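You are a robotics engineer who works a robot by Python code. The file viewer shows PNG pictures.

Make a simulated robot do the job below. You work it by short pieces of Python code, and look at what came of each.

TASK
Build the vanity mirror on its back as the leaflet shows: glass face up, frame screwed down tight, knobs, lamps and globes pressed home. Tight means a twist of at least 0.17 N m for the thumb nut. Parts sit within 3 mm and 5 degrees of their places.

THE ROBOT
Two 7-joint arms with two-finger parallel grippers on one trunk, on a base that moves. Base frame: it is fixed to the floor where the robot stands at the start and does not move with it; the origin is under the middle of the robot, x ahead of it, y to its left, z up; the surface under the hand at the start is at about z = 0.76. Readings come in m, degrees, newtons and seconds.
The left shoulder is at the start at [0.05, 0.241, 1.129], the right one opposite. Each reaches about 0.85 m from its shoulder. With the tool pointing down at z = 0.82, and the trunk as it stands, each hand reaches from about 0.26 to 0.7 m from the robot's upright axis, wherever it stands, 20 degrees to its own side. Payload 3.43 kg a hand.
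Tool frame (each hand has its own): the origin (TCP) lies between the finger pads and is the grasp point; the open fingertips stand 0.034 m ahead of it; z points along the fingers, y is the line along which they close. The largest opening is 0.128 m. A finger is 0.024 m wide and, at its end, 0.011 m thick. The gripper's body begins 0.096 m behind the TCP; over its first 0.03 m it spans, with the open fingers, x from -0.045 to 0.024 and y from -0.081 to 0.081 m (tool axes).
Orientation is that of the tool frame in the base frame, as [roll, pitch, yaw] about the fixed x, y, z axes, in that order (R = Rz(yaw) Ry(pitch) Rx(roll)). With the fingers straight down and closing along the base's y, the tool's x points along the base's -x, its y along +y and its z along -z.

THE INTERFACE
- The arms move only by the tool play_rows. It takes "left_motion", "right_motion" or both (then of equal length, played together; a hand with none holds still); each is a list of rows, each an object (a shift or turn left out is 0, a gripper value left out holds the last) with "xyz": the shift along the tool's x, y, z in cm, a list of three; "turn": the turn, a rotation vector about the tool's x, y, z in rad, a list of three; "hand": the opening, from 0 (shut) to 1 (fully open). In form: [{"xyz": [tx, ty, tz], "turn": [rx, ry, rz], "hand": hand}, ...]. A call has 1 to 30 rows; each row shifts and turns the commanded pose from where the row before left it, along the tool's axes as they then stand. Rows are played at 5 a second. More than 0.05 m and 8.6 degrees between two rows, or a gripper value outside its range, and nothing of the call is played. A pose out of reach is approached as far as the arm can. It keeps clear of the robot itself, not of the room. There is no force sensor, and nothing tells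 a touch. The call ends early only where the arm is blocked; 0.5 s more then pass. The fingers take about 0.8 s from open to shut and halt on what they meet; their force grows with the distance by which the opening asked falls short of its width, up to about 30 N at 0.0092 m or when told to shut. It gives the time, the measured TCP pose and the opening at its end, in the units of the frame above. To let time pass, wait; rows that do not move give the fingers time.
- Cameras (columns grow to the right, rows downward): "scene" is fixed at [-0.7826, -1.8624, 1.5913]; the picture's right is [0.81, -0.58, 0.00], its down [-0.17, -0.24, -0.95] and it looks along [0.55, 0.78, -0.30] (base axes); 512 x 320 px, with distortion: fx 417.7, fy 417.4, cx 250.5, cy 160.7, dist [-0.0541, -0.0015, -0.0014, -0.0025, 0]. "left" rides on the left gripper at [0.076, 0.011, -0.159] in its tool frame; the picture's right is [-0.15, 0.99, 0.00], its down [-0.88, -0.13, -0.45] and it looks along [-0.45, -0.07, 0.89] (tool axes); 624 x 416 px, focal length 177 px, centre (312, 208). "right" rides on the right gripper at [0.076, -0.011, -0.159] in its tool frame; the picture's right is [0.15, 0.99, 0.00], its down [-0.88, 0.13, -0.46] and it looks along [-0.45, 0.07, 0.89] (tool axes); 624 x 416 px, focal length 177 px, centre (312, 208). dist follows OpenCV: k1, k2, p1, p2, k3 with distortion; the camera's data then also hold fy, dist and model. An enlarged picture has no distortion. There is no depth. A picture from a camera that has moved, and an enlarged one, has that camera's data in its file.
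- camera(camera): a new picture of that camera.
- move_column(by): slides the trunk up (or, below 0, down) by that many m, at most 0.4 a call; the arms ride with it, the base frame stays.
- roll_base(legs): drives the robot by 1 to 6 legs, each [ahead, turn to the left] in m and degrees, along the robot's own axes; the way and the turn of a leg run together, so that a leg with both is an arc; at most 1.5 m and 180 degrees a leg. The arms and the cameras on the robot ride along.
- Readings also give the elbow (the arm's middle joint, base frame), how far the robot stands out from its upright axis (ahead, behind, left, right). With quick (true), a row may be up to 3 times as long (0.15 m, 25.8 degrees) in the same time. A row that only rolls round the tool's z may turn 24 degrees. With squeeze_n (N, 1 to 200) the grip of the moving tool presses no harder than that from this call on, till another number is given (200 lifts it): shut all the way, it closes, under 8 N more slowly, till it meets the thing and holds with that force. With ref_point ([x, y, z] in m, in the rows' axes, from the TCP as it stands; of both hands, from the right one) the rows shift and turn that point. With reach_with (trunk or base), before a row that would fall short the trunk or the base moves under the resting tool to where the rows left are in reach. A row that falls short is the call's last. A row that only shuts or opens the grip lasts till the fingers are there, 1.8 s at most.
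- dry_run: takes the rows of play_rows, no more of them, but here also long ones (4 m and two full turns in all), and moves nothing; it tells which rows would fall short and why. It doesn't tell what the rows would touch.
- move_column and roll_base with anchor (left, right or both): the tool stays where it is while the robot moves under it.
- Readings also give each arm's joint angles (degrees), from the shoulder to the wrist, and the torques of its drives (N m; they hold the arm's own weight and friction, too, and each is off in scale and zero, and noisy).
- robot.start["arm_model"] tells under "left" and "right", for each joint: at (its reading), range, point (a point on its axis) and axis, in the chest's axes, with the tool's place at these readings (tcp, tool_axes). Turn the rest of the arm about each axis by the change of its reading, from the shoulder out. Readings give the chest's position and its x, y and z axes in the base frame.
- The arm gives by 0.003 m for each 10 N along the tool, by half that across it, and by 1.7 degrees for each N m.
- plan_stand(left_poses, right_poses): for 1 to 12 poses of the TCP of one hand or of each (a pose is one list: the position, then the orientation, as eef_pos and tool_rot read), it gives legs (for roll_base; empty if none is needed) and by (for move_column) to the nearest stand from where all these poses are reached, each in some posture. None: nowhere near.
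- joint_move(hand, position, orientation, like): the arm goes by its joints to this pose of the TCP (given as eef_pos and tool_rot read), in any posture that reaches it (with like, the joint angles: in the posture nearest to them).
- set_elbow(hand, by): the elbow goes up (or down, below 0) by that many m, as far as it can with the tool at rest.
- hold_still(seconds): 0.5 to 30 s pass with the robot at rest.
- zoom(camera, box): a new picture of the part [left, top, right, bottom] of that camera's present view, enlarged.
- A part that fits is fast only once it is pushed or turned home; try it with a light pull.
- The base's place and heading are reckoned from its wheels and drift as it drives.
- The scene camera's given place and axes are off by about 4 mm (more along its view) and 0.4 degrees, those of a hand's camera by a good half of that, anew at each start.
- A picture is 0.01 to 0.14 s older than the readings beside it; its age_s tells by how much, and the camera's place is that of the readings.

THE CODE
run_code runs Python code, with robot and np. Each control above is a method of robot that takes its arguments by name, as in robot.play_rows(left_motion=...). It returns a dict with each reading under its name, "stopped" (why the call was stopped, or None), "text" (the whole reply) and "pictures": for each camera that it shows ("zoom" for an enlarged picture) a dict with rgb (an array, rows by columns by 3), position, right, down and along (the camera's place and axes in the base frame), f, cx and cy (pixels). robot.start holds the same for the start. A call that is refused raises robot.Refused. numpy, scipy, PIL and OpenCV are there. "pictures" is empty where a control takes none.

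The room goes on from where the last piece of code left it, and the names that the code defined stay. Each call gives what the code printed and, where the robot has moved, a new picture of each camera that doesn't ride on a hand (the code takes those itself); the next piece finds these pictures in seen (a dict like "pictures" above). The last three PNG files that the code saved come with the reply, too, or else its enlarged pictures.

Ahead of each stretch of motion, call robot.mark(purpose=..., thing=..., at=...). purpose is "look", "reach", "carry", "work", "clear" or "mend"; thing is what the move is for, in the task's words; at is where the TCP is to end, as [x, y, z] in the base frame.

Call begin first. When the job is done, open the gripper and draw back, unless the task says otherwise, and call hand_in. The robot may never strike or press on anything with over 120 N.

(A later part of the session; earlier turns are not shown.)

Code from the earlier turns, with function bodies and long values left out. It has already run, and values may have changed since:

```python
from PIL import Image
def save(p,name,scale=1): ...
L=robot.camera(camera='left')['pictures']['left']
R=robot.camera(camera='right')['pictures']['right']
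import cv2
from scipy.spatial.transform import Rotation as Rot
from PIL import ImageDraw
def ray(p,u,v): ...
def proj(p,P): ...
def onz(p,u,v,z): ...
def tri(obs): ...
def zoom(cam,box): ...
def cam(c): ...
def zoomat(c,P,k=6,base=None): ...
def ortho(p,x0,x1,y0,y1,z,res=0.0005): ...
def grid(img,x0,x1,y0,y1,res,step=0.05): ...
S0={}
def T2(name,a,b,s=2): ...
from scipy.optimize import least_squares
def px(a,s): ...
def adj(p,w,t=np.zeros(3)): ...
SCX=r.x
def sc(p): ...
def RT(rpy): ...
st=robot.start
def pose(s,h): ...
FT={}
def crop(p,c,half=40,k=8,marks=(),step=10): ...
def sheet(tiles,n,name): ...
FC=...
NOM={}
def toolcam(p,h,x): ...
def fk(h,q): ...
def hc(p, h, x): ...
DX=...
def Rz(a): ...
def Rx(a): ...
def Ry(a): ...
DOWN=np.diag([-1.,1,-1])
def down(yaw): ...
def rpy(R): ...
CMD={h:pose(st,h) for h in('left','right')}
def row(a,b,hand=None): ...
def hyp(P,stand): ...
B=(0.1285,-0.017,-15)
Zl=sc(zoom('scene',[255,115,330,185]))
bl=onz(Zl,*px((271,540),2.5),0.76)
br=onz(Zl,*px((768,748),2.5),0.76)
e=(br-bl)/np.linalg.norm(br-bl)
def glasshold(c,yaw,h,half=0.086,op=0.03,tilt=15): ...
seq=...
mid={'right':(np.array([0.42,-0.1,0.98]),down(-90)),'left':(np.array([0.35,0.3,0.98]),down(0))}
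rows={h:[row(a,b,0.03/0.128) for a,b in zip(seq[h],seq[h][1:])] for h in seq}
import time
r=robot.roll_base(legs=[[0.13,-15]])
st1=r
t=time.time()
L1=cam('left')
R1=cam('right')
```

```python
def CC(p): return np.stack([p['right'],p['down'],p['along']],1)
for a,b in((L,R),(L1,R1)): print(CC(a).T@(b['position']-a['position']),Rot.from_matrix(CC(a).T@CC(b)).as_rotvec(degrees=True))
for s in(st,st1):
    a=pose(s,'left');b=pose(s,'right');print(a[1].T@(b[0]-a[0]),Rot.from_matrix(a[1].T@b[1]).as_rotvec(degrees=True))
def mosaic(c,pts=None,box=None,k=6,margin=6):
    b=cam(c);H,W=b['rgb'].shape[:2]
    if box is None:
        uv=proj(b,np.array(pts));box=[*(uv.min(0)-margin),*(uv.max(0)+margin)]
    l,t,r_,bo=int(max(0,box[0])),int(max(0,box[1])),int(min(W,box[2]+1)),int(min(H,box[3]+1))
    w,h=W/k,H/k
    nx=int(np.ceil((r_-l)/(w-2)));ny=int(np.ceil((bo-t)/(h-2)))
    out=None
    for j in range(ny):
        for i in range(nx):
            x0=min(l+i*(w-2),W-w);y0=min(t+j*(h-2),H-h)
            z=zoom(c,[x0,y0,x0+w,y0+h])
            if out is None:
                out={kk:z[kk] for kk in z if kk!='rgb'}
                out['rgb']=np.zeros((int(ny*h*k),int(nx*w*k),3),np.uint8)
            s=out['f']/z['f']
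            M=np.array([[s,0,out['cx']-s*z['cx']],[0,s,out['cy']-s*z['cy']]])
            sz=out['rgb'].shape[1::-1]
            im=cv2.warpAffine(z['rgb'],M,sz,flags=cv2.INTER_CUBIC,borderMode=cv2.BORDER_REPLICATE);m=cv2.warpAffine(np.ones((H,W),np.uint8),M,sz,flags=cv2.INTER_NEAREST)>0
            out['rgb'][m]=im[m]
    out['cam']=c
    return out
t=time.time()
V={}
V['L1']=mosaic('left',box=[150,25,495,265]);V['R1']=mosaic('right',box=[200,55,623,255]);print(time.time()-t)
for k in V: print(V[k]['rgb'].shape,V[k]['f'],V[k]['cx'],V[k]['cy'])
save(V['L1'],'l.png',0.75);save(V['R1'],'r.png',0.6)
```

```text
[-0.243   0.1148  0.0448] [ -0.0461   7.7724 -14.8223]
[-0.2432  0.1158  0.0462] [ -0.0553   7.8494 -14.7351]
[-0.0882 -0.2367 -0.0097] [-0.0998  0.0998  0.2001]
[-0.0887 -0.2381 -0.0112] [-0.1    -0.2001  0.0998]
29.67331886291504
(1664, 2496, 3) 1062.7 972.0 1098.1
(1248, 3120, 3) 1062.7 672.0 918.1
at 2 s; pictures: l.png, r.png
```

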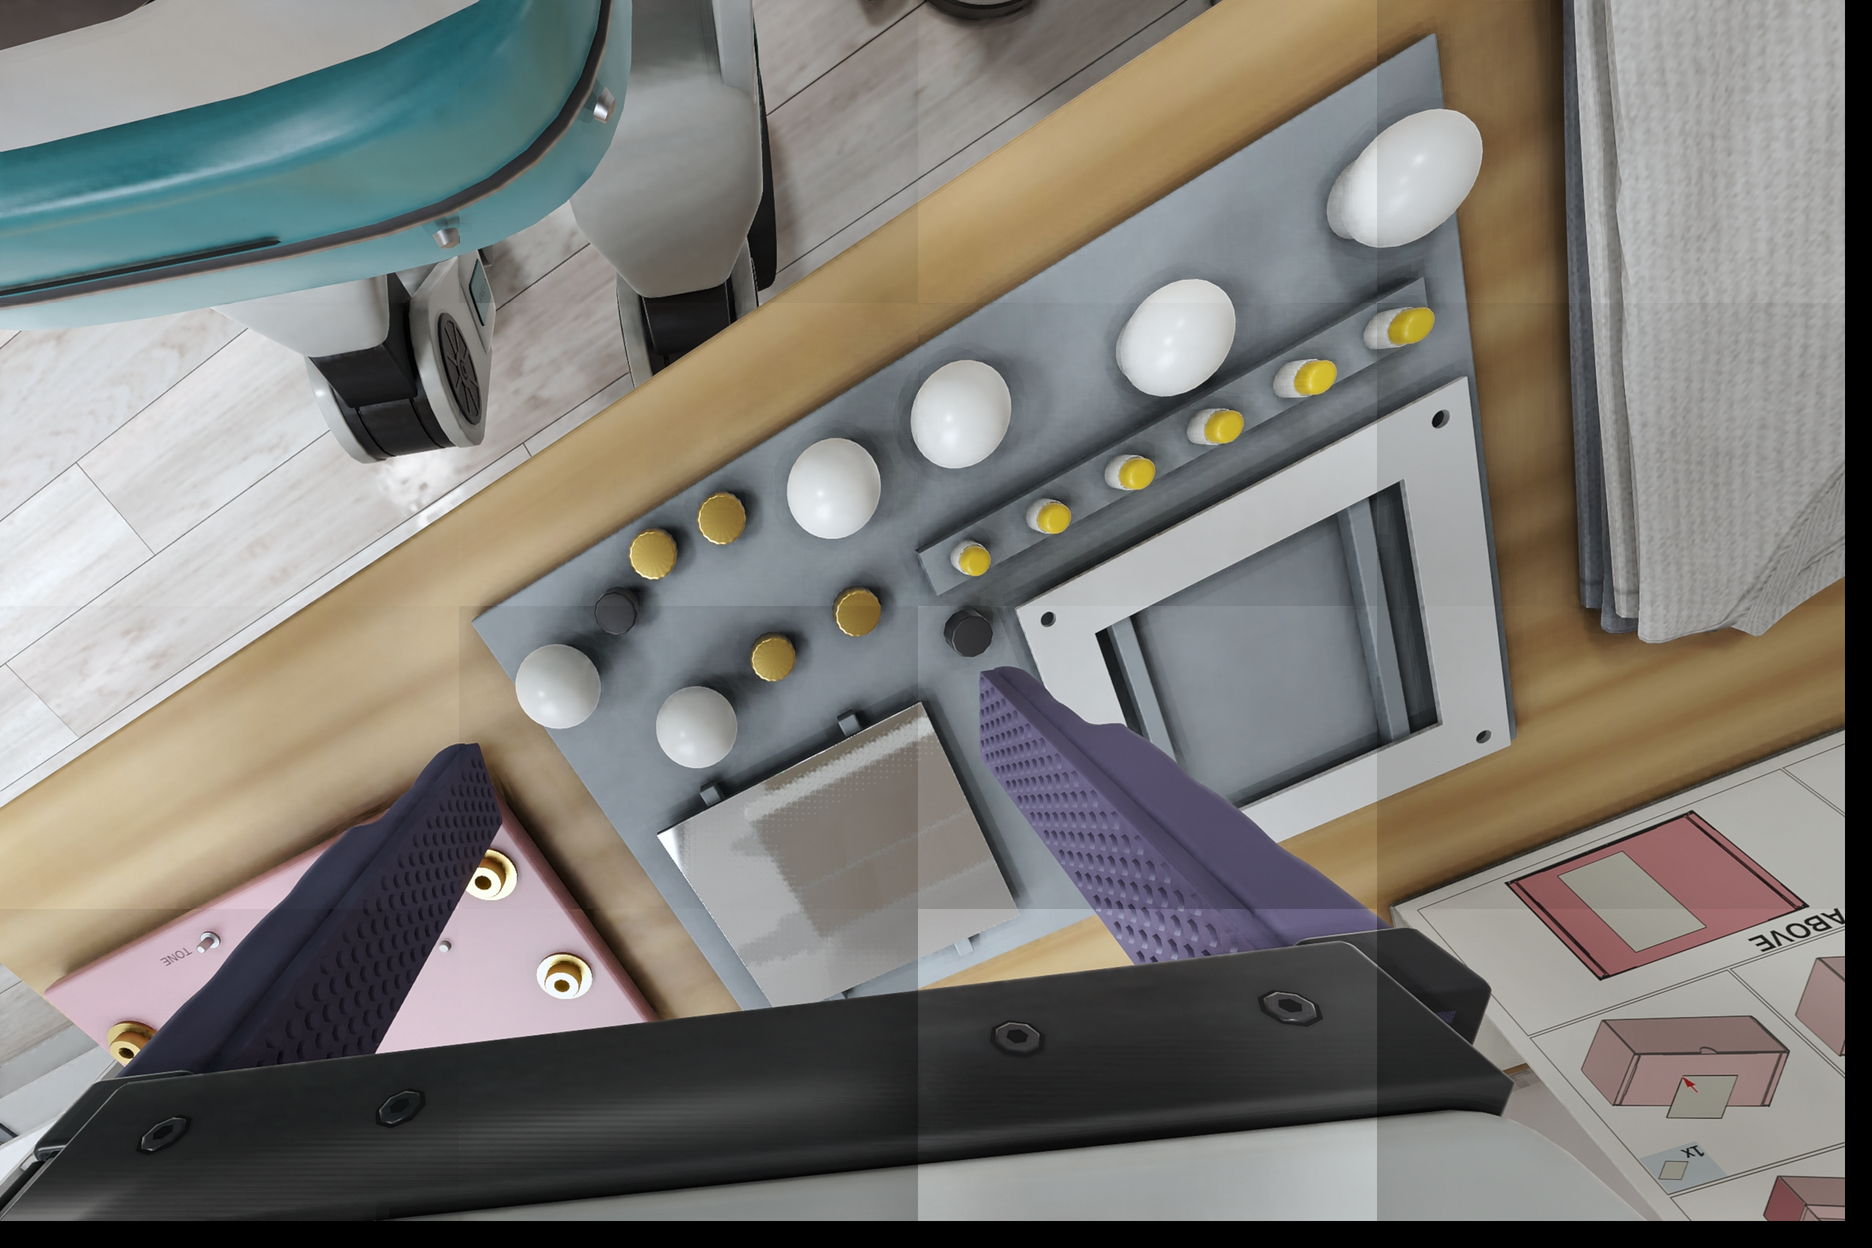

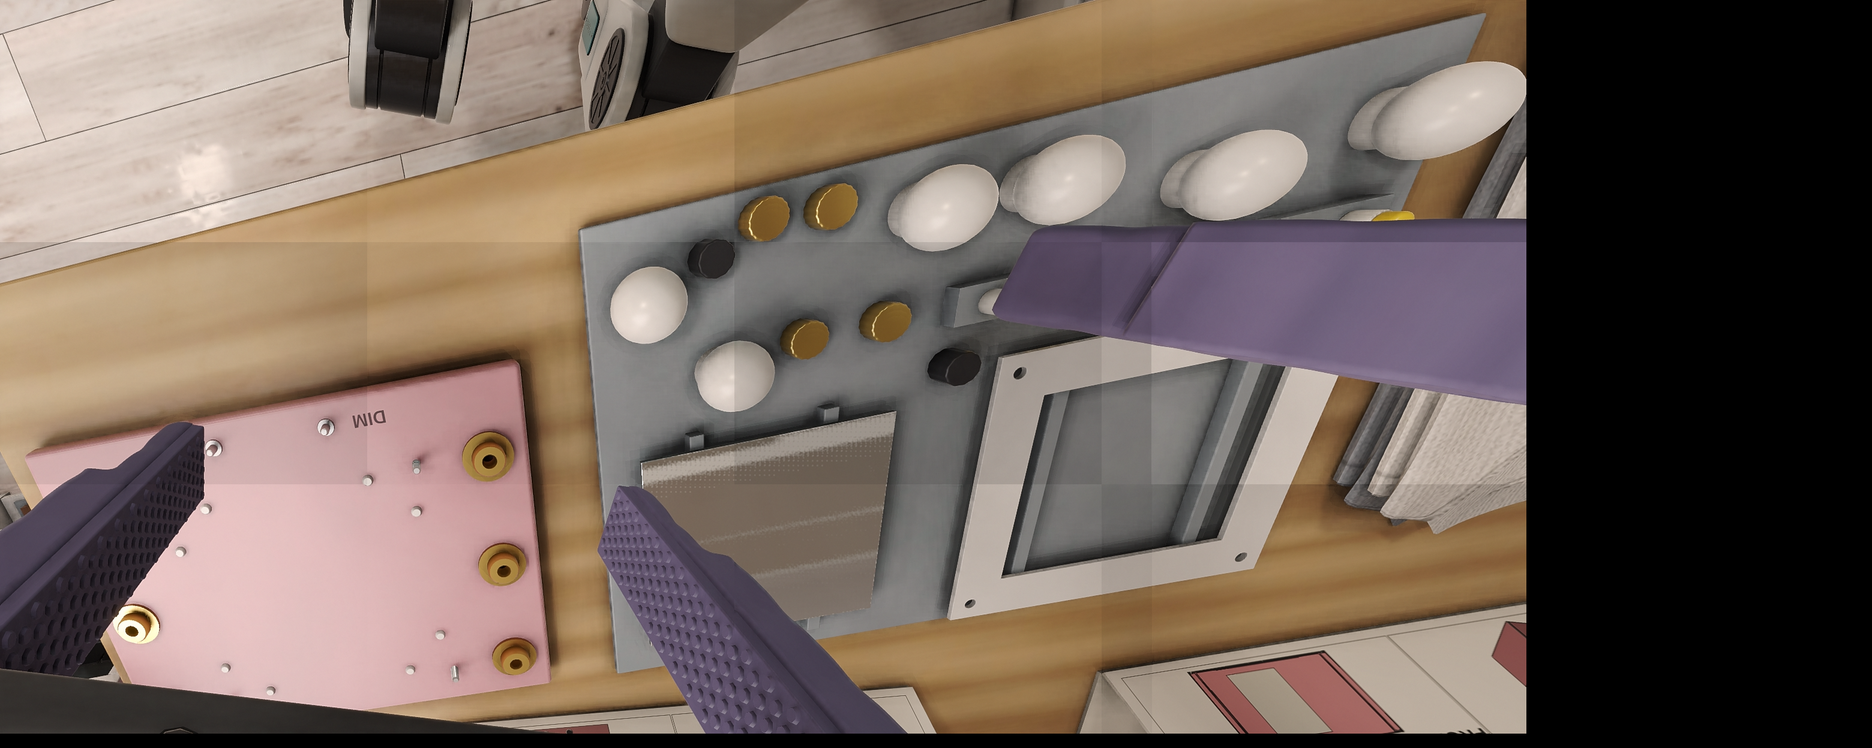

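```python
from scipy.ndimage import map_coordinates,gaussian_filter
V['L1']['h']='left';V['R1']['h']='right'
def cal(p,h=None):
    h=h or p.get('h') or p.get('cam')
    return sc(p) if h=='scene' else hc(p,h,DX[h])
pL=dict(g1=(558,686),g2=(697,727),g3=(833,487),g4=(961,413),g5=(1179,337),g6=(1413,178),n1=(653,555),n2=(722,518),n3=(773,658),n4=(858,612),k1=(614,613),k2=(971,635),
 l1=(975,560),l2=(1054,517),l3=(1137,472),l4=(1225,426),l5=(1318,376),l6=(1415,324),hNR=(1048,619),hNL=(1440,418),hFL=(1483,736),fNR=(1016,610),fNL=(1467,376),fFL=(1510,746),
 gNR=(658,835),gNL=(921,703),gFL=(1020,917),sNL=(482,883),sML=(562,985),sNR=(122,1053),pLN=(444,947),tone=(200,949))
pR=dict(g1=(649,304),g2=(736,376),g3=(949,207),g4=(1072,179),g5=(1250,174),g6=(1450,110),n1=(768,219),n2=(836,207),n3=(809,341),n4=(890,323),k1=(715,259),k2=(961,369),
 hNR=(1019,373),hFR=(970,603),hFL=(1241,557),fNR=(1001,357),fFR=(950,619),fFL=(1254,568),gNR=(642,463),gNL=(897,411),gFL=(871,606),sNL=(489,461),sML=(503,571),sFL=(516,664),sMR=(132,631),
 tNL=(415,470),tFL=(455,678),pNL=(367,481),pLN=(416,512),pLF=(440,635),pFL=(410,670),pNR=(206,510),pRN=(180,553),pRF=(225,668),pFR=(270,691),dim=(325,431),tone=(210,453))
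PT={}
for n in pL:
    if n in pR:
        P,e=tri([(cal(V['L1']),*px(pL[n],.75)),(cal(V['R1']),*px(pR[n],.6))]);PT[n]=P;print(n,P,e)
def around(p,P,rad,res=0.0001):
    return ortho(p,P[0]-rad,P[0]+rad,P[1]-rad,P[1]+rad,P[2],res)
tl=[]
for n,z,src in [('dim',0.792,'R1'),('tone',0.792,'R1'),('tNL',0.794,'R1'),('tFL',0.794,'R1'),('sNL',0.79,'R1'),('pLN',0.78,'R1'),('pFL',0.78,'R1'),('hNR',0.784,'R1')]:
    tl.append(crop(V[src],px(pR[n],.6),40,4,step=20))
sheet(tl,4,'a.png')
```

```text
g1 [ 0.4355 -0.0528  0.7942] [0.39, 0.39]
g2 [0.4848 0.0049 0.794 ] [0.25, 0.25]
g3 [0.4013 0.1119 0.7953] [0.21, 0.21]
g4 [0.3945 0.1749 0.7964] [0.18, 0.18]
g5 [0.4025 0.2679 0.7997] [0.24, 0.24]
g6 [0.3836 0.3655 0.7946] [0.05, 0.05]
n1 [0.3973 0.0191 0.7796] [0.1, 0.1]
n2 [0.395  0.058  0.7792] [0.15, 0.15]
n3 [0.4705 0.0555 0.7795] [0.49, 0.49]
n4 [0.4652 0.1051 0.7787] [0.34, 0.34]
k1 [ 0.4152 -0.0112  0.7831] [0.12, 0.12]
k2 [0.4989 0.1557 0.7815] [0.39, 0.39]
hNR [0.5064 0.1949 0.7807] [0.04, 0.04]
hFL [0.6653 0.4038 0.7813] [0.35, 0.35]
fNR [0.4951 0.1808 0.78  ] [0.37, 0.37]
fFL [0.6757 0.4161 0.783 ] [0.17, 0.17]
gNR [ 0.542  -0.0463  0.7809] [0.18, 0.18]
gNL [0.5234 0.1206 0.7823] [0.39, 0.39]
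gFL [0.6796 0.137  0.7836] [1.21, 1.21]
sNL [ 0.5252 -0.1533  0.7918] [0.45, 0.45]
sML [ 0.6125 -0.1469  0.7898] [0.26, 0.26]
pLN [ 0.5618 -0.2066  0.781 ] [0.27, 0.27]
tone [ 0.4986 -0.34    0.7917] [0.13, 0.13]
at 2 s; pictures: a.png
```

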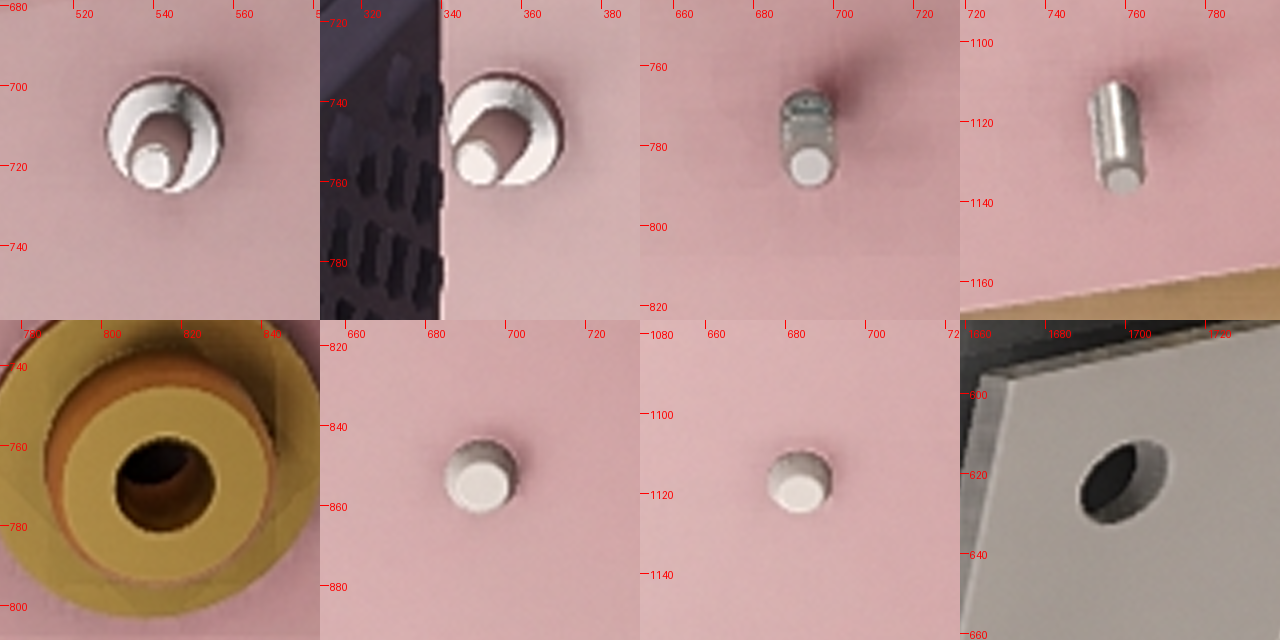

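```python
def rays(p,uv):
    uv=np.asarray(uv,float);x=(uv[...,0]-p['cx'])/p['f'];y=(uv[...,1]-p['cy'])/p['f']
    d=np.array(p['along'])+x[...,None]*np.array(p['right'])+y[...,None]*np.array(p['down']);return d/np.linalg.norm(d,axis=-1,keepdims=True)
def onplane(p,uv,z,n=None):
    d=rays(p,uv);o=np.array(p['position'])
    if n is None: return o+d*((z-o[2])/d[...,2])[...,None]
    return o+d*(((z-o)@n)/(d@n))[...,None]
def edges(p,uv,nr,w,sig=0.8,sign=0):
    s=np.arange(-w-3,w+3.01,0.25);q=uv[:,None,:]+s[None,:,None]*nr[:,None,:]
    img=p['rgb']
    pr=np.stack([cv2.remap(img[...,c],q[...,0].astype(np.float32),q[...,1].astype(np.float32),cv2.INTER_CUBIC).astype(float) for c in range(3)],-1)
    g=gaussian_filter(pr,(0.7,sig*4,0),order=(0,1,0))*4
    m=np.linalg.norm(g,axis=-1)
    if sign: m=m*(g.sum(-1)*sign>0)
    m[:,np.abs(s)>w]=0
    i=m.argmax(1);i=np.clip(i,1,len(s)-2);k=np.arange(len(i))
    a,b,c=m[k,i-1],m[k,i],m[k,i+1];den=a-2*b+c;off=np.where(np.abs(den)>1e-9,0.5*(a-c)/np.where(np.abs(den)>1e-9,den,1),0).clip(-1,1)
    return uv+(s[i]+off*0.25)[:,None]*nr,b
def fitcirc(p,P,r,w=4,fixr=False,arc=(0,360),sign=0,it=2,n=72,ming=2):
    P=np.array(P,float);th=np.radians(np.linspace(arc[0],arc[1],n,endpoint=False));e=np.stack([np.cos(th),np.sin(th),0*th],1)
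    for k in range(it):
        uv=proj(p,P+r*e);tg=proj(p,P+r*e+1e-5*np.cross([0,0,1],e))-uv;nr=np.stack([tg[:,1],-tg[:,0]],1);nr/=np.linalg.norm(nr,axis=1,keepdims=True)
        nr*=np.sign(((proj(p,P+1.01*r*e)-uv)*nr).sum(1))[:,None]
        E,g=edges(p,uv,nr,w if k==0 else min(w,2),sign=sign);E=E[g>ming];Q=onplane(p,E,P[2])
        f=lambda x:(np.linalg.norm(Q[:,:2]-x[:2],axis=1)-(r if fixr else x[2]))*1000
        s=least_squares(f,[P[0],P[1],r],loss='cauchy',f_scale=0.12,x_scale=1e-3);P[:2]=s.x[:2]
        if not fixr:r=s.x[2]
    return dict(P=P,r=r,uv=proj(p,P),E=E,q=float(np.mean(np.abs(s.fun)<0.25)*len(E)/n))
def fitsph(p,P,r,w=6,it=2,n=90,fixr=False):
    o=np.array(p['position']);P=np.array(P,float);D=np.linalg.norm(P-o);d=(P-o)/D;a=np.arcsin(r/D)
    th=np.linspace(0,2*np.pi,n,endpoint=False)
    for k in range(it):
        e1=np.cross(d,[0.3,1,0]);e1/=np.linalg.norm(e1);e2=np.cross(d,e1);e=np.cos(th)[:,None]*e1+np.sin(th)[:,None]*e2
        uv=proj(p,o+d*np.cos(a)+e*np.sin(a));nr=proj(p,o+d*np.cos(a*1.01)+e*np.sin(a*1.01))-uv;nr/=np.linalg.norm(nr,axis=1,keepdims=True)
        E,g=edges(p,uv,nr,w if k==0 else 2.5);E=E[g>2];dd=rays(p,E)
        def f(x):
            c=d+x[0]*e1+x[1]*e2;c/=np.linalg.norm(c);return (np.arccos(np.clip(dd@c,-1,1))-(a if fixr else x[2]))*D*1000
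        s=least_squares(f,[0,0,a],loss='cauchy',f_scale=0.12,x_scale=1e-3);d=d+s.x[0]*e1+s.x[1]*e2;d/=np.linalg.norm(d)
        if not fixr:a=s.x[2]
    return dict(P=o+d*D,r=D*np.sin(a),uv=proj(p,o+d*D),E=E,a=a,q=float(np.mean(np.abs(s.fun)<0.25)*len(E)/n))
def fitline(p,A,B,w=5,n=40,sign=0):
    t=np.linspace(0,1,n)[:,None];uv=proj(p,np.array(A)*(1-t)+np.array(B)*t)
    for k in range(2):
        d=uv[-1]-uv[0];d/=np.linalg.norm(d);nr=np.tile([d[1],-d[0]],(n,1))
        E,g=edges(p,uv,nr,w if k==0 else 1.5,sign=sign);off=((E-uv)*nr).sum(1);tt=(uv-uv[0])@d
        best=max(((np.sum((np.abs(off-(off[i]+(off[j]-off[i])*(tt-tt[i])/(tt[j]-tt[i])))<0.5)&(g>1.5)),i,j) for i in range(0,n,2) for j in range(i+n//5,n,2)))
        _,i,j=best;m=(np.abs(off-(off[i]+(off[j]-off[i])*(tt-tt[i])/(tt[j]-tt[i])))<0.6)&(g>1.5)
        c=np.polyfit(tt[m],off[m],1);uv=uv+np.polyval(c,tt)[:,None]*nr
    return dict(a=uv[m][0],b=uv[m][-1],E=E[m],q=m.mean())
def show(p,fit,half=40,k=4):
    c=fit['uv'];u0=int(round(c[0]))-half;v0=int(round(c[1]))-half
    im=Image.fromarray(crop(p,c,half,k,[c],step=1000));d=ImageDraw.Draw(im)
    for u,v in fit['E']:
        x=(u-u0)*k+(k-1)/2;y=(v-v0)*k+(k-1)/2;d.point([(x,y),(x+1,y),(x,y+1),(x+1,y+1)],fill=(255,0,0))
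    d.text((3,im.height-12),'%s r=%.2f q=%.2f'%(fit.get('n',''),fit['r']*1000,fit['q']),fill=(0,255,255))
    return np.array(im)
OBS={}
def guess(v,a,s,z): return onz(cal(V[v]),*px(a,s),z)
RAD=dict(g=0.0205,n=0.0105,k=0.0095,l=0.005,h=0.0035,s=0.0045,p=0.0024,t=0.0018,d=0.0018)
ZZ=dict(g=0.795,n=0.7795,k=0.782,l=0.803,h=0.781,s=0.790,p=0.780,t=0.794,d=0.792)
tl=[]
for v,pp,s in(('L1',pL,.75),('R1',pR,.6)):
    p=cal(V[v])
    for n,a in pp.items():
        if n[0]=='f' or n[:2] in('gN','gF'):continue
        t='d' if n in('dim','tone') else n[0]
        P=guess(v,a,s,ZZ[t])
        ft=fitsph(p,P,RAD[t],8) if t=='g' else fitcirc(p,P,RAD[t],w=3 if t in'ptd' else 5)
        ft['n']=v+' '+n;OBS[v,n]=ft['uv']
        tl.append(cv2.resize(show(p,ft,*{'g':(160,1),'n':(53,3),'k':(53,3),'l':(40,4)}.get(t,(20,8))),(208,208),interpolation=cv2.INTER_AREA))
sheet(tl[:32],8,'a.png');sheet(tl[32:],8,'b.png')
```

```text
at 2 s; pictures: a.png, b.png
```

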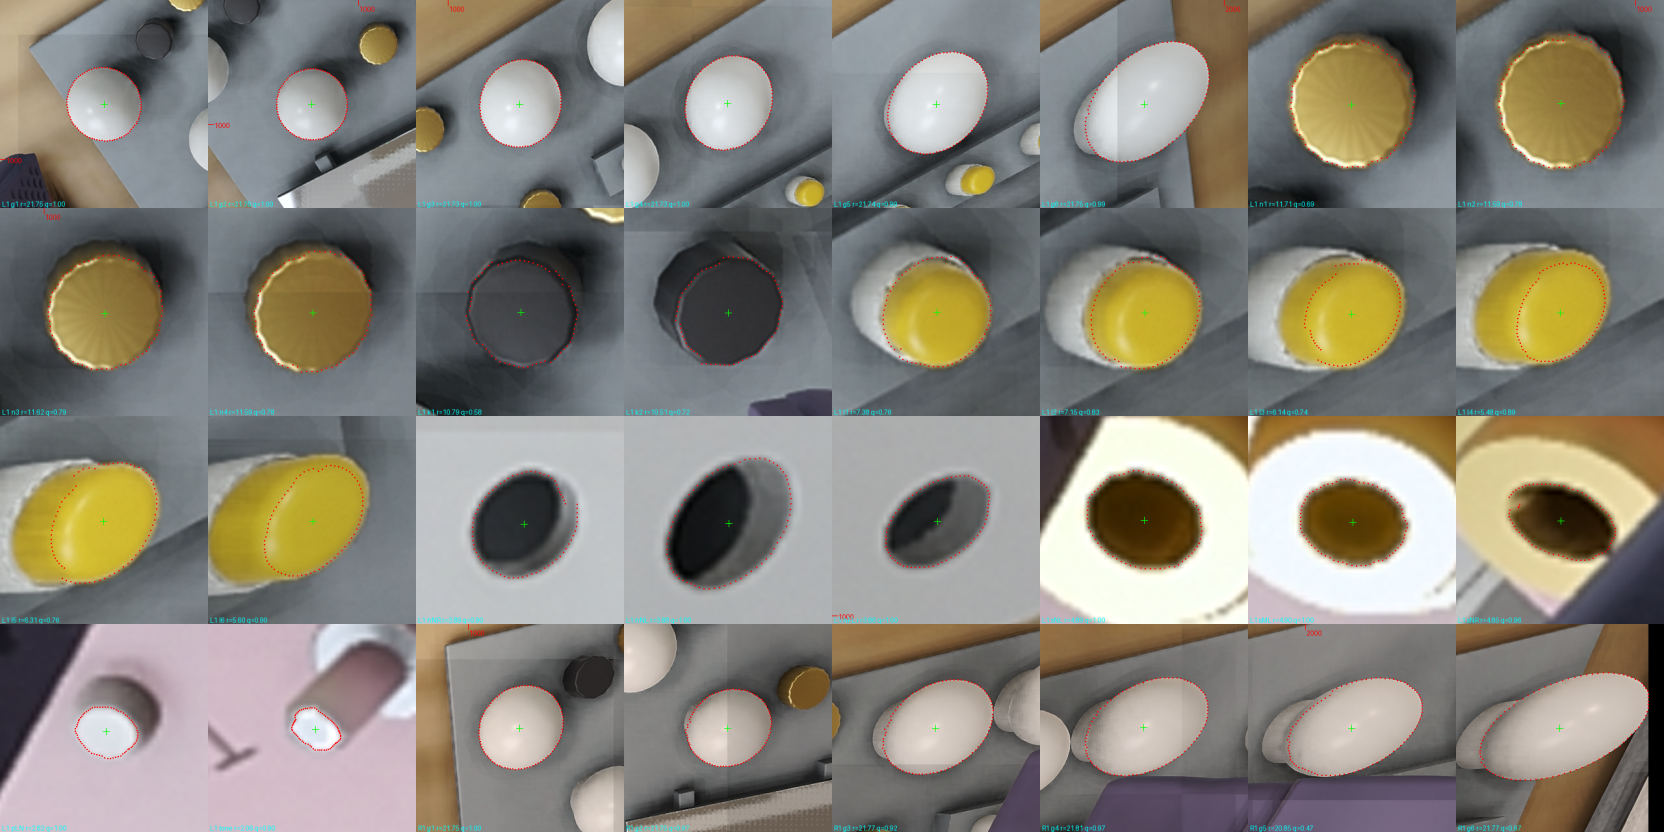

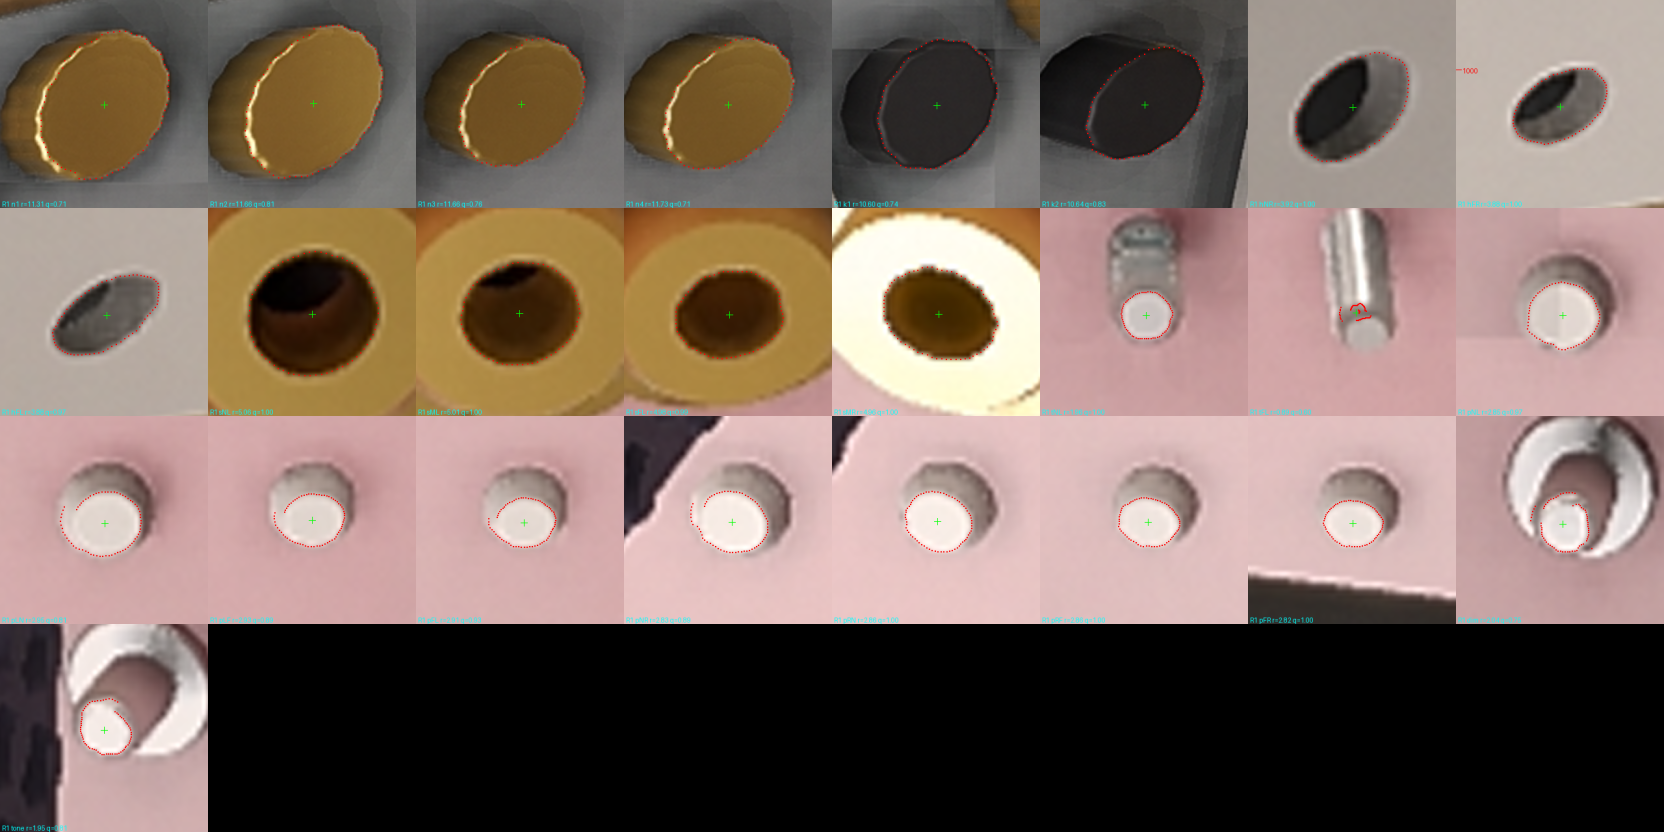

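```python
V['Rm']=dict(S0['Rm'],h='right',stand=0,pose='R0');V['Rp']=dict(S0['Rp'],h='right',stand=0,pose='R0');V['Lm']=dict(S0['Lm'],h='left',stand=0,pose='L0')
V['L1'].update(stand=1,pose='L1');V['R1'].update(stand=1,pose='R1')
V['Sb']=dict(S0['Sb'],h='scene',stand=1,pose='S');V['Sm']=dict(S0['Sm'],h='scene',stand=1,pose='S')
def cls(n): return 'd' if n in('dim','tone') else ('G' if n[:2] in('gN','gF') else n[0])
RAD=dict(g=0.02175,n=0.0116,k=0.0106,l=0.0056,h=0.0039,s=0.005,p=0.0028,t=0.0019,d=0.0019)
ZZ['G']=0.7815;ZZ['f']=0.781
del OBS['R1','tFL'],OBS['R1','g5']
OBS['R1','tFL']=np.array([759.2,1134.3])
for n in['l1','l2','l3','l5']: del OBS['L1',n]
PT={}
for (v,n),uv in OBS.items():
    if n not in PT or v=='L1': PT[n]=onz(cal(V[v]),*uv,ZZ[cls(n)])
def autofit(v,names,w=4,tiles=None,qmin=0.7,P0=None,pic=None):
    p=pic or cal(V[v]);out={}
    for n in names:
        t=cls(n);P=np.array((P0 or PT)[n])
        try: ft=fitsph(p,P,RAD[t],w+3) if t=='g' else fitcirc(p,P,RAD[t],w=w,fixr=True)
        except Exception as e: print(v,n,'fail');continue
        ft['n']=v+' '+n
        if tiles is not None:
            D=np.linalg.norm(P-p['position']);hf=int(max(14,1.7*RAD[t]*p['f']/D));tiles.append(cv2.resize(show(p,ft,hf,max(1,int(round(160/hf)))),(208,208),interpolation=cv2.INTER_AREA))
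        if ft['q']>=qmin: OBS[v,n]=ft['uv'];out[n]=ft
        else: print('low',v,n,round(ft['q'],2))
    return out
tl=[]
def g0(v,d,s): return {n:onz(cal(V[v]),*px(a,s),ZZ[cls(n)]) for n,a in d.items()}
d=dict(g1=(146,237),g2=(248,353),g3=(537,218),g4=(683,226),g5=(879,273),g6=(1103,264),n1=(322,165),n2=(408,173),n3=(354,325),hNL=(989,448));autofit('Rm',d,3,tl,P0=g0('Rm',d,2))
d=dict(g2=(251,569),g3=(460,379),g4=(611,345),n1=(244,377),n2=(332,363),n3=(359,511),n4=(464,486),hNR=(671,544));autofit('Lm',d,3,tl,P0=g0('Lm',d,2))
d=dict(sNL=(987,374),sML=(987,555),sNR=(211,320),pNL=(770,353),pLN=(851,424),tNL=(855,360),tNR=(339,324),tone=(479,241));autofit('Rp',d,2,tl,P0=g0('Rp',d,2))
d=dict(g1=(691,596),g2=(714,527),g3=(380,492),g4=(281,452),g5=(180,387));autofit('Sm',d,0,tl,qmin=0.2,P0=g0('Sm',d,2.5))
sheet(tl,8,'a.png')
def glassedges(p,C,w=5):
    ls=[fitline(p,C[i]*0.95+C[(i+1)%4]*0.05,C[i]*0.05+C[(i+1)%4]*0.95,w) for i in range(4)];return ls
tl=[crop(V['L1'],px(pL[n],.75),20,8) for n in('gNR','gNL','gFL')]+[crop(V['R1'],px(pR[n],.6),20,8) for n in('gNR','gNL','gFL')]
sheet(tl,3,'b.png')
```

```text
low Rm n1 0.53
low Rm n2 0.5
low Rm n3 0.6
low Lm n1 0.56
low Lm n2 0.6
low Lm n4 0.57
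low Lm hNR 0.4
low Rp tNL 0.69
low Rp tNR 0.46
low Rp tone 0.51
at 2 s; pictures: a.png, b.png
```

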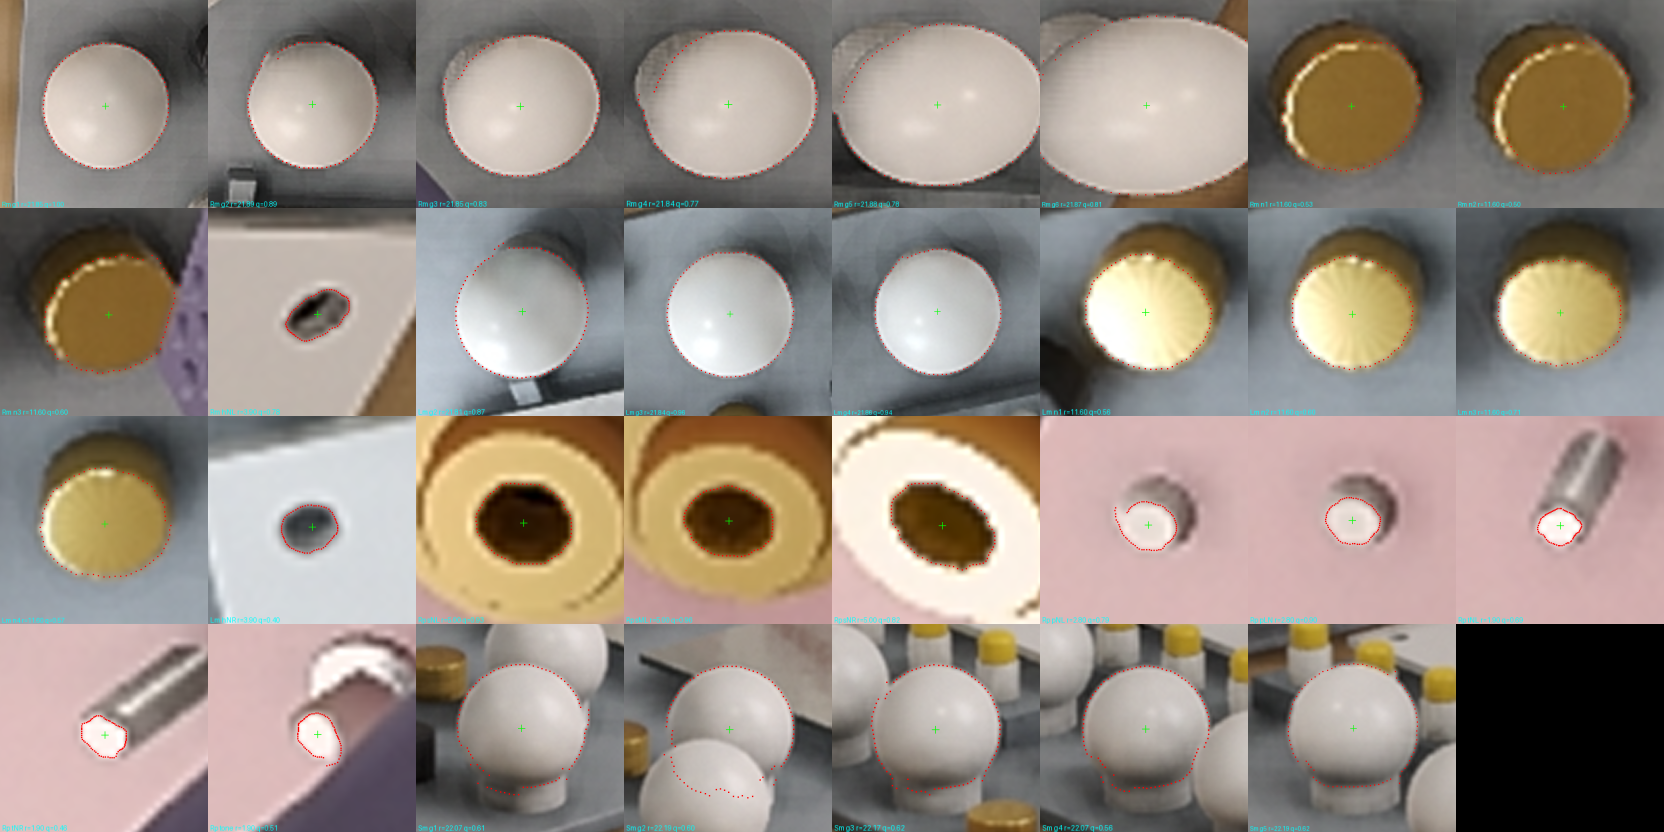

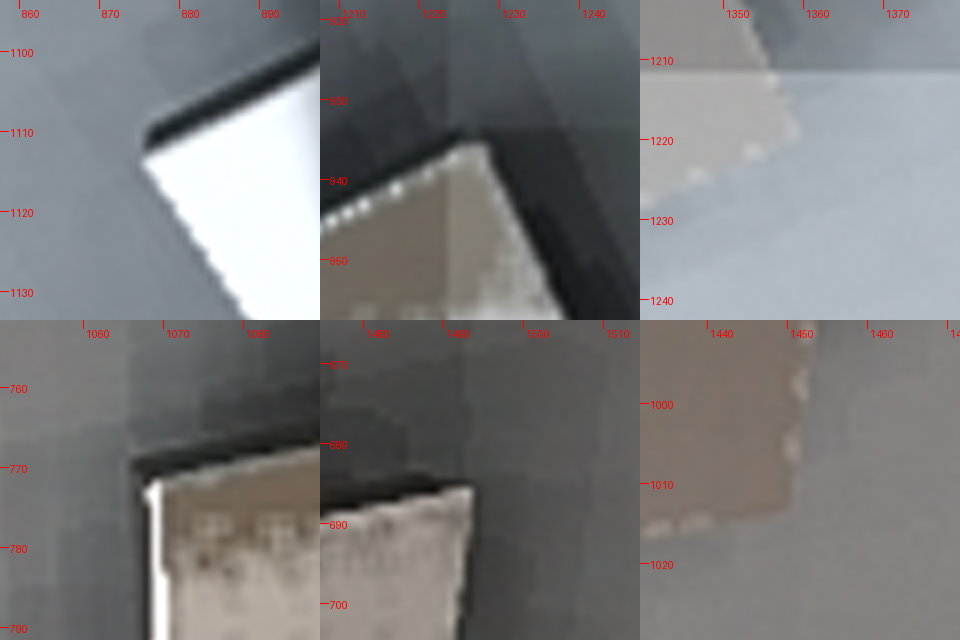

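```python
d=dict(n1=(322,165),n2=(408,173),n3=(354,325));autofit('Rm',d,3,qmin=.3,P0=g0('Rm',d,2))
d=dict(n1=(244,377),n2=(332,363),n4=(464,486),hNR=(671,544));autofit('Lm',d,3,qmin=.3,P0=g0('Lm',d,2))
d=dict(tNL=(855,360),tNR=(339,324),tone=(479,241));autofit('Rp',d,2,qmin=.3,P0=g0('Rp',d,2))
for n,a in dict(gNR=(875.2,1113.2),gNL=(1228,934.8),gFL=(1360,1220.3)).items():OBS['L1',n]=np.array(a)
for n,a in dict(gNR=(1068,771.8),gNL=(1493.8,685.3),gFL=(1450.5,1013.3)).items():OBS['R1',n]=np.array(a)
for n,a in dict(sNL=(251,297),sML=(426,247),sFL=(592,197),sNR=(829,534),sMR=(1006,472),sFR=(1175,412),tNL=(333,329),tFL=(692,223),tNR=(712,485),tFR=(1075,362),dim=(361,407),tone=(518,473)).items():OBS['Sb',n]=np.array(px(a,2.5))
for n,a in dict(hNL=(220,311),hFL=(552,231),hFR=(833,329),hNR=(496,418),gNL=(632,462),gNR=(914,567),gFR=(1214,481),gFL=(925,380)).items():OBS['Sm',n]=np.array(px(a,2.5))
FOBS=[]
for h in('left','right'):
    for sy in(-1,1):
        for sx,c in zip((1,-1),FC[h,sy]): FOBS.append((h,{k:FT[h,sy][k] for k in('f','cx','cy')},sx,sy*st[h+'_opening']/2,np.array(c)))
PN={};SO={};PADW=0.0115
def shiftpic(p,w,t,c=None):
    q=dict(p);R=Rot.from_rotvec(w).as_matrix();c=np.array(p['position']) if c is None else c
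    q['right'],q['down'],q['along']=(R@CC(p)).T;q['position']=R@(np.array(p['position'])-c)+c+t;return q
def vcam(v,DX_=None,PN_=None,SO_=None,SC_=None):
    p=V[v];DX_=DX_ or DX;PN_=PN if PN_ is None else PN_;SO_=SO if SO_ is None else SO_
    if p['h']=='scene': s=SCX if SC_ is None else SC_;return adj(p,s[:3],s[3:])
    q=hc(p,p['h'],DX_[p['h']])
    if p['pose'] in PN_: x=PN_[p['pose']];q=shiftpic(q,x[:3],x[3:])
    if p['stand'] in SO_: x=SO_[p['stand']];q=shiftpic(q,[0,0,x[2]],np.array([x[0],x[1],0]),np.array([0.13,0,0]))
    return q
def BA(ref=1,verbose=True):
    global SCX,PADW
    names=sorted({n for v,n in OBS});views=sorted({v for v,n in OBS});poses=sorted({V[v]['pose'] for v in views if V[v]['h']!='scene'});stands=sorted({V[v]['stand'] for v in views}-{ref})
    cl=sorted({cls(n) for n in names})
    for (v,n),uv in OBS.items():
        if n not in PT: PT[n]=onz(vcam(v),*uv,ZZ[cls(n)])
    byv={v:[n for (vv,n) in OBS if vv==v] for v in views}
    x0=np.r_[DX['left'],DX['right'],SCX,PADW,np.concatenate([PN.get(k,np.zeros(6)) for k in poses]),np.concatenate([SO.get(k,np.zeros(3)) for k in stands]+[[]]),[ZZ[c] for c in cl],np.concatenate([PT[n][:2] for n in names])]
    def un(x):
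        D={'left':x[:6],'right':x[6:12]};i=19;pn={k:x[i+6*j:i+6*j+6] for j,k in enumerate(poses)};i+=6*len(poses)
        so={k:x[i+3*j:i+3*j+3] for j,k in enumerate(stands)};i+=3*len(stands);zz={c:x[i+j] for j,c in enumerate(cl)};i+=len(cl)
        pt={n:np.r_[x[i+2*j:i+2*j+2],zz[cls(n)]] for j,n in enumerate(names)};return D,x[12:18],x[18],pn,so,zz,pt
    def f(x):
        D,s,pw,pn,so,zz,pt=un(x);r=[]
        for v in views:
            q=vcam(v,D,pn,so,s);r.append(((proj(q,np.array([pt[n] for n in byv[v]]))-np.array([OBS[v,n] for n in byv[v]]))/(0.6 if V[v]['h']=='scene' else 0.4)).ravel())
        r=[np.sign(a)*np.sqrt(8*(np.sqrt(1+a*a/4)-1)) for a in r]
        for h,p,sx,y,c in FOBS: r.append((proj(toolcam(p,h,D[h]),[sx*pw,y,0.034])-c)/0.6)
        for h in D: r+=[D[h][:3]/0.004,D[h][3:]/[0.0025,0.0025,0.005]]
        r+=[s[:3]/0.007,s[3:]/0.006]
        for k in pn: r+=[pn[k][:3]/V_sig.get(k,(0.0012,0.0005))[0],pn[k][3:]/V_sig.get(k,(0.0012,0.0005))[1]]
        for k in so: r.append(so[k]/[0.005,0.005,0.01])
        r.append([(zz[c]-ZZ[c])/0.02 for c in cl])
        return np.concatenate(r)
    s=least_squares(f,x0,x_scale=1e-3);D,SCX,PADW,pn,so,zz,pt=un(s.x)
    DX.update(D);PN.update(pn);SO.update(so);ZZ.update(zz);PT.update(pt)
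    if verbose:
        print('cost',s.cost,'DX',{h:np.round(D[h]*1000,2) for h in D},'SC',SCX,'pw',PADW);print('SO',so);print({k:np.round(pn[k]*1000,1) for k in pn});print({k:round(v,4) for k,v in zz.items()})
        for v in views:
            q=vcam(v);e={n:np.linalg.norm(proj(q,PT[n])-OBS[v,n]) for n in byv[v]};print(v,'rms %.2f'%np.sqrt(np.mean(np.square(list(e.values())))),{n:round(float(a),1) for n,a in e.items() if a>0.9})
V_sig={}
t=time.time();BA();print(time.time()-t)
for n in sorted(PT):print(n,PT[n])
```

```text
cost 33.89681198861065 DX {'left': array([ 1.22,  1.38,  2.63, -0.18,  0.21,  0.5 ]), 'right': array([ 1.55, -3.28,  0.45, -1.85, -0.86,  6.97])} SC [-0.0035 -0.0009  0.0001  0.0116 -0.0051 -0.003 ] pw 0.011567141655774249
SO {0: array([0.0006, 0.0006, 0.0087])}
{'L0': array([ 0.1,  0.6, -0.2, -0.2, -0. , -0.3]), 'L1': array([ 0.3, -0.3, -0.8,  0. ,  0.1,  0.5]), 'R0': array([-0.2, -0.1,  0. ,  0.2,  0. , -0.5]), 'R1': array([ 0. ,  0.1, -0.2, -0.1, -0.1,  0.3])}
{'G': np.float64(0.7807), 'd': np.float64(0.7907), 'g': np.float64(0.7931), 'h': np.float64(0.781), 'k': np.float64(0.7833), 'l': np.float64(0.803), 'n': np.float64(0.7804), 'p': np.float64(0.7825), 's': np.float64(0.7912), 't': np.float64(0.7945)}
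L1 rms 0.24 {}
Lm rms 0.42 {'n1': 1.0}
R1 rms 0.16 {}
Rm rms 0.33 {}
Rp rms 0.13 {}
Sb rms 0.41 {}
Sm rms 0.65 {'gNL': 1.1, 'gFL': 1.5}
1.5651447772979736
dim [ 0.4925 -0.262   0.7907]
g1 [ 0.436  -0.0531  0.7931]
g2 [0.485  0.0045 0.7931]
g3 [0.4021 0.1121 0.7931]
g4 [0.3954 0.1754 0.7931]
g5 [0.4036 0.2703 0.7931]
g6 [0.3842 0.3655 0.7931]
gFL [0.6816 0.138  0.7807]
gFR [ 0.6974 -0.0326  0.7807]
gNL [0.5233 0.1212 0.7807]
gNR [ 0.5415 -0.0473  0.7807]
hFL [0.6659 0.4041 0.781 ]
hFR [0.6863 0.2142 0.781 ]
hNL [0.4859 0.3849 0.781 ]
hNR [0.5062 0.195  0.781 ]
k1 [ 0.4152 -0.0105  0.7833]
k2 [0.499  0.1557 0.7833]
l4 [0.4462 0.282  0.803 ]
l6 [0.4377 0.3607 0.803 ]
n1 [0.3968 0.0194 0.7804]
n2 [0.395  0.0578 0.7804]
n3 [0.4703 0.0554 0.7804]
n4 [0.4649 0.1049 0.7804]
pFL [ 0.7026 -0.2261  0.7825]
pFR [ 0.7115 -0.3453  0.7825]
pLF [ 0.6706 -0.1986  0.7825]
pLN [ 0.5613 -0.2067  0.7825]
pNL [ 0.5337 -0.2386  0.7825]
pNR [ 0.5426 -0.3579  0.7825]
pRF [ 0.684  -0.3774  0.7825]
pRN [ 0.5747 -0.3855  0.7825]
sFL [ 0.6981 -0.1405  0.7912]
sFR [ 0.7209 -0.4295  0.7912]
sML [ 0.6117 -0.1469  0.7912]
sMR [ 0.6333 -0.437   0.7912]
sNL [ 0.5253 -0.1533  0.7912]
sNR [ 0.547  -0.4435  0.7912]
tFL [ 0.7058 -0.1898  0.7945]
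tFR [ 0.7204 -0.3802  0.7945]
tNL [ 0.5252 -0.2032  0.7945]
tNR [ 0.5394 -0.3942  0.7945]
tone [ 0.4986 -0.3412  0.7907]
at 2 s; pictures: none, as the robot has not moved
```

```python
from scipy.spatial.transform import Slerp
def campose(p,h):
    t,C=NOM[h];R=CC(p)@C.T;U,_,Vt=np.linalg.svd(R);R=U@Vt;return np.array(p['position'])-R@t,R
def avg(ps): return np.mean([p[0] for p in ps],0),Rot.from_matrix(np.array([p[1] for p in ps])).mean().as_matrix()
# mount nominal: average of the readings so far
for h,s in(('left',1),('right',-1)):
    Cs=[pose(a,h)[1].T@CC(b) for a,b in((st,L if h=='left' else R),(st1,L1 if h=='left' else R1))]
    print(h,Rot.from_matrix(NOM[h][1].T@Rot.from_matrix(np.array(Cs)).mean().as_matrix()).as_rotvec(degrees=True))
CMD={h:avg([pose(st1,h),campose(L1 if h=='left' else R1,h)]) for h in('left','right')}
def diff(a,b): return np.round((b[0]-a[0])*1000,1),np.round(Rot.from_matrix(b[1]@a[1].T).as_rotvec(degrees=True),2)
def plan(W,v=0.04,w=7.5,blend=0.03,ramp=1.5,n=None):
    # W: hand -> waypoints (same count); returns poses per row and the waypoint parameter
    hs=list(W);K=len(W[hs[0]]);s=np.linspace(0,K,200*K+1);tr={}
    for h in hs:
        P=np.array([CMD[h][0]]+[a[0] for a in W[h]]);Rs=Rot.from_matrix(np.array([CMD[h][1]]+[a[1] for a in W[h]]))
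        p=np.stack([np.interp(s,np.arange(K+1),P[:,i]) for i in range(3)],1)
        for k in range(1,K):
            la,lb=np.linalg.norm(P[k]-P[k-1]),np.linalg.norm(P[k+1]-P[k]);bl=blend[k-1] if np.ndim(blend) else blend
            if min(la,lb)<1e-6 or bl<=0:continue
            d=min(bl,la*.5,lb*.5);fa,fb=d/la,d/lb;A=P[k]+(P[k-1]-P[k])*fa;Bq=P[k]+(P[k+1]-P[k])*fb
            m=(s>k-fa)&(s<k+fb);t=np.where(s[m]<k,.5*(s[m]-k+fa)/fa,.5+.5*(s[m]-k)/fb)[:,None];p[m]=(1-t)**2*A+2*t*(1-t)*P[k]+t*t*Bq
        tr[h]=(p,Slerp(np.arange(K+1),Rs))
    vv=np.array(v)[np.minimum(s[:-1].astype(int),K-1)] if np.ndim(v) else v
    c=np.max([np.maximum(np.linalg.norm(np.diff(tr[h][0],axis=0),axis=1)/vv,np.degrees((tr[h][1](s[:-1]).inv()*tr[h][1](s[1:])).magnitude())/w) for h in hs],0)+1e-9
    cs=np.r_[0,np.cumsum(c)];N=n or max(1,int(np.ceil(cs[-1]+min(ramp,cs[-1]*1.0))))
    ra=min(ramp,N/2);t=np.arange(1,N+1.)
    u=np.where(t<ra,t*t/(2*ra),np.where(t>N-ra,N-ra-(N-t)**2/(2*ra),t-ra/2))/(N-ra) if ra>0 else t/N
    si=np.interp(u*cs[-1],cs,s);si[-1]=K
    return {h:[(np.array([np.interp(a,s,tr[h][0][:,i]) for i in range(3)]),tr[h][1](a).as_matrix()) for a in si] for h in hs},si
LOG=[]
def mkrows(T,hand=None,si=None):
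    out={}
    for h in T:
        ps=[CMD[h]]+T[h];rs=[row(a,b) for a,b in zip(ps,ps[1:])]
        if hand and h in hand:
            hd=hand[h]
            for at,op in(hd if isinstance(hd,list) else[(0,hd)]): rs[int(np.argmax(si>=at))]['hand']=float(np.clip(op/0.128,0,1))
        out[h+'_motion']=rs
    return out
def play(T,rows,quiet=False,**kw):
    global last
    N=len(next(iter(rows.values())))
    for i in range(0,N,30):
        r=robot.play_rows(**{k:v[i:i+30] for k,v in rows.items()},**kw);last=r
        for h in T: CMD[h]=T[h][min(i+30,N)-1]
        if r['stopped']: print('STOPPED',r['text']);break
    LOG.append((r['time'],{h:(CMD[h],pose(r,h)) for h in CMD}))
    if not quiet:
        for h in T: print('t=%.1f'%r['time'],h,N,'rows; at',np.array(r[h+'_eef_pos']),'off',*diff(CMD[h],pose(r,h)),'op',r[h+'_opening'],'q',r[h+'_joint angles'],'tau',r[h+'_joint torques'])
    extra=[k for k in r if k not in st and k not in('pictures',)]
    if extra: print({k:r[k] for k in extra})
    return r
def go(W,hand=None,dry=False,kw={},quiet=False,**pk):
    T,si=plan(W,**pk);rows=mkrows(T,hand,si)
    if len(si)<=30:
        d=robot.dry_run(**rows)
        if dry or 'every row' not in d['text']: print(len(si),'rows:',d['text']);return None
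    elif dry: print(len(si),'rows: long');return None
    return play(T,rows,quiet,**kw)
GC=np.array([0.6115,0.0453,0.7807]);GY=6.1;GH=0.08475
hov={h:glasshold(GC+[0,0,0.03],GY,h,GH+0.010) for h in CMD}
W={'left':[(np.array([0.54,0.17,0.95]),Rz(GY)@Rx(-8)@down(0)),hov['left']],
   'right':[(np.array([0.58,-0.15,0.95]),Rz(GY)@Rx(6)@down(-150-GY)),hov['right']]}
robot.mark(purpose='reach',thing='glass',at=[float(v) for v in hov['right'][0]])
go(W,hand={'left':0.03,'right':0.03},dry=True,blend=0.06,w=8)
print(hov)
```

```text
left [-0.093  -0.0167 -0.0082]
right [ 0.0521 -0.0059  0.0773]
23 rows: every row is in reach
{'left': (array([0.602 , 0.1339, 0.8474]), array([[-0.9943, -0.1026,  0.0275],
       [-0.1063,  0.9605, -0.2574],
       [ 0.    , -0.2588, -0.9659]])), 'right': (array([ 0.621 , -0.0433,  0.8474]), array([[ 0.9943,  0.1026, -0.0275],
       [ 0.1063, -0.9605,  0.2574],
       [-0.    , -0.2588, -0.9659]]))}
at 2 s; pictures: scene
```

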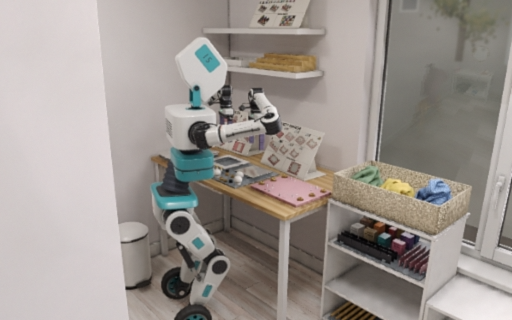

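```python
r=go(W,hand={'left':0.03,'right':0.03},blend=0.06,w=8)
MS=[]
for a,bs in((st,(L,R)),(st1,(L1,R1))):
    for h,b in zip(('left','right'),bs): p,Rm=pose(a,h);MS.append((h,Rm.T@(b['position']-p),Rm.T@CC(b)))
def snap(h):
    b=cam(h);p,Rm=pose(last,h);MS.append((h,Rm.T@(b['position']-p),Rm.T@CC(b)));print(h,'cam off',*diff(CMD[h],campose(b,h)));return b
L2=snap('left');R2=snap('right');save(L2,'l.png',2);save(R2,'r.png',2)
```

```text
t=6.7 left 23 rows; at [0.6029 0.1357 0.847 ] off [ 0.9  1.8 -0.4] [ 0.11 -0.09 -0.2 ] op 0.0294 q [81.1, 68.8, -89.7, 114.7, -90.1, 70.6, -114.8] tau [8.2, 0.83, 9.86, 0.44, 0.01, -0.23, -0.03]
t=6.7 right 23 rows; at [ 0.6221 -0.0434  0.848 ] off [ 1.1 -0.1  0.6] [-0.03  0.3   0.1 ] op 0.0302 q [88.8, -0.8, -99.0, 63.5, -75.5, 71.6, 40.8] tau [17.21, 0.42, 3.87, 0.98, 0.22, -0.34, 0.03]
{"left joints allow a turn about the tool's z of": [50.0, -280.0], "right joints allow a turn about the tool's z of": [130.0, -210.0]}
left cam off [0.9 0.6 0.3] [ 0.27 -0.14 -0.27]
right cam off [1.9 2.8 0.2] [-0.03  0.15 -0.03]
at 7 s; pictures: scene, l.png, r.png
```

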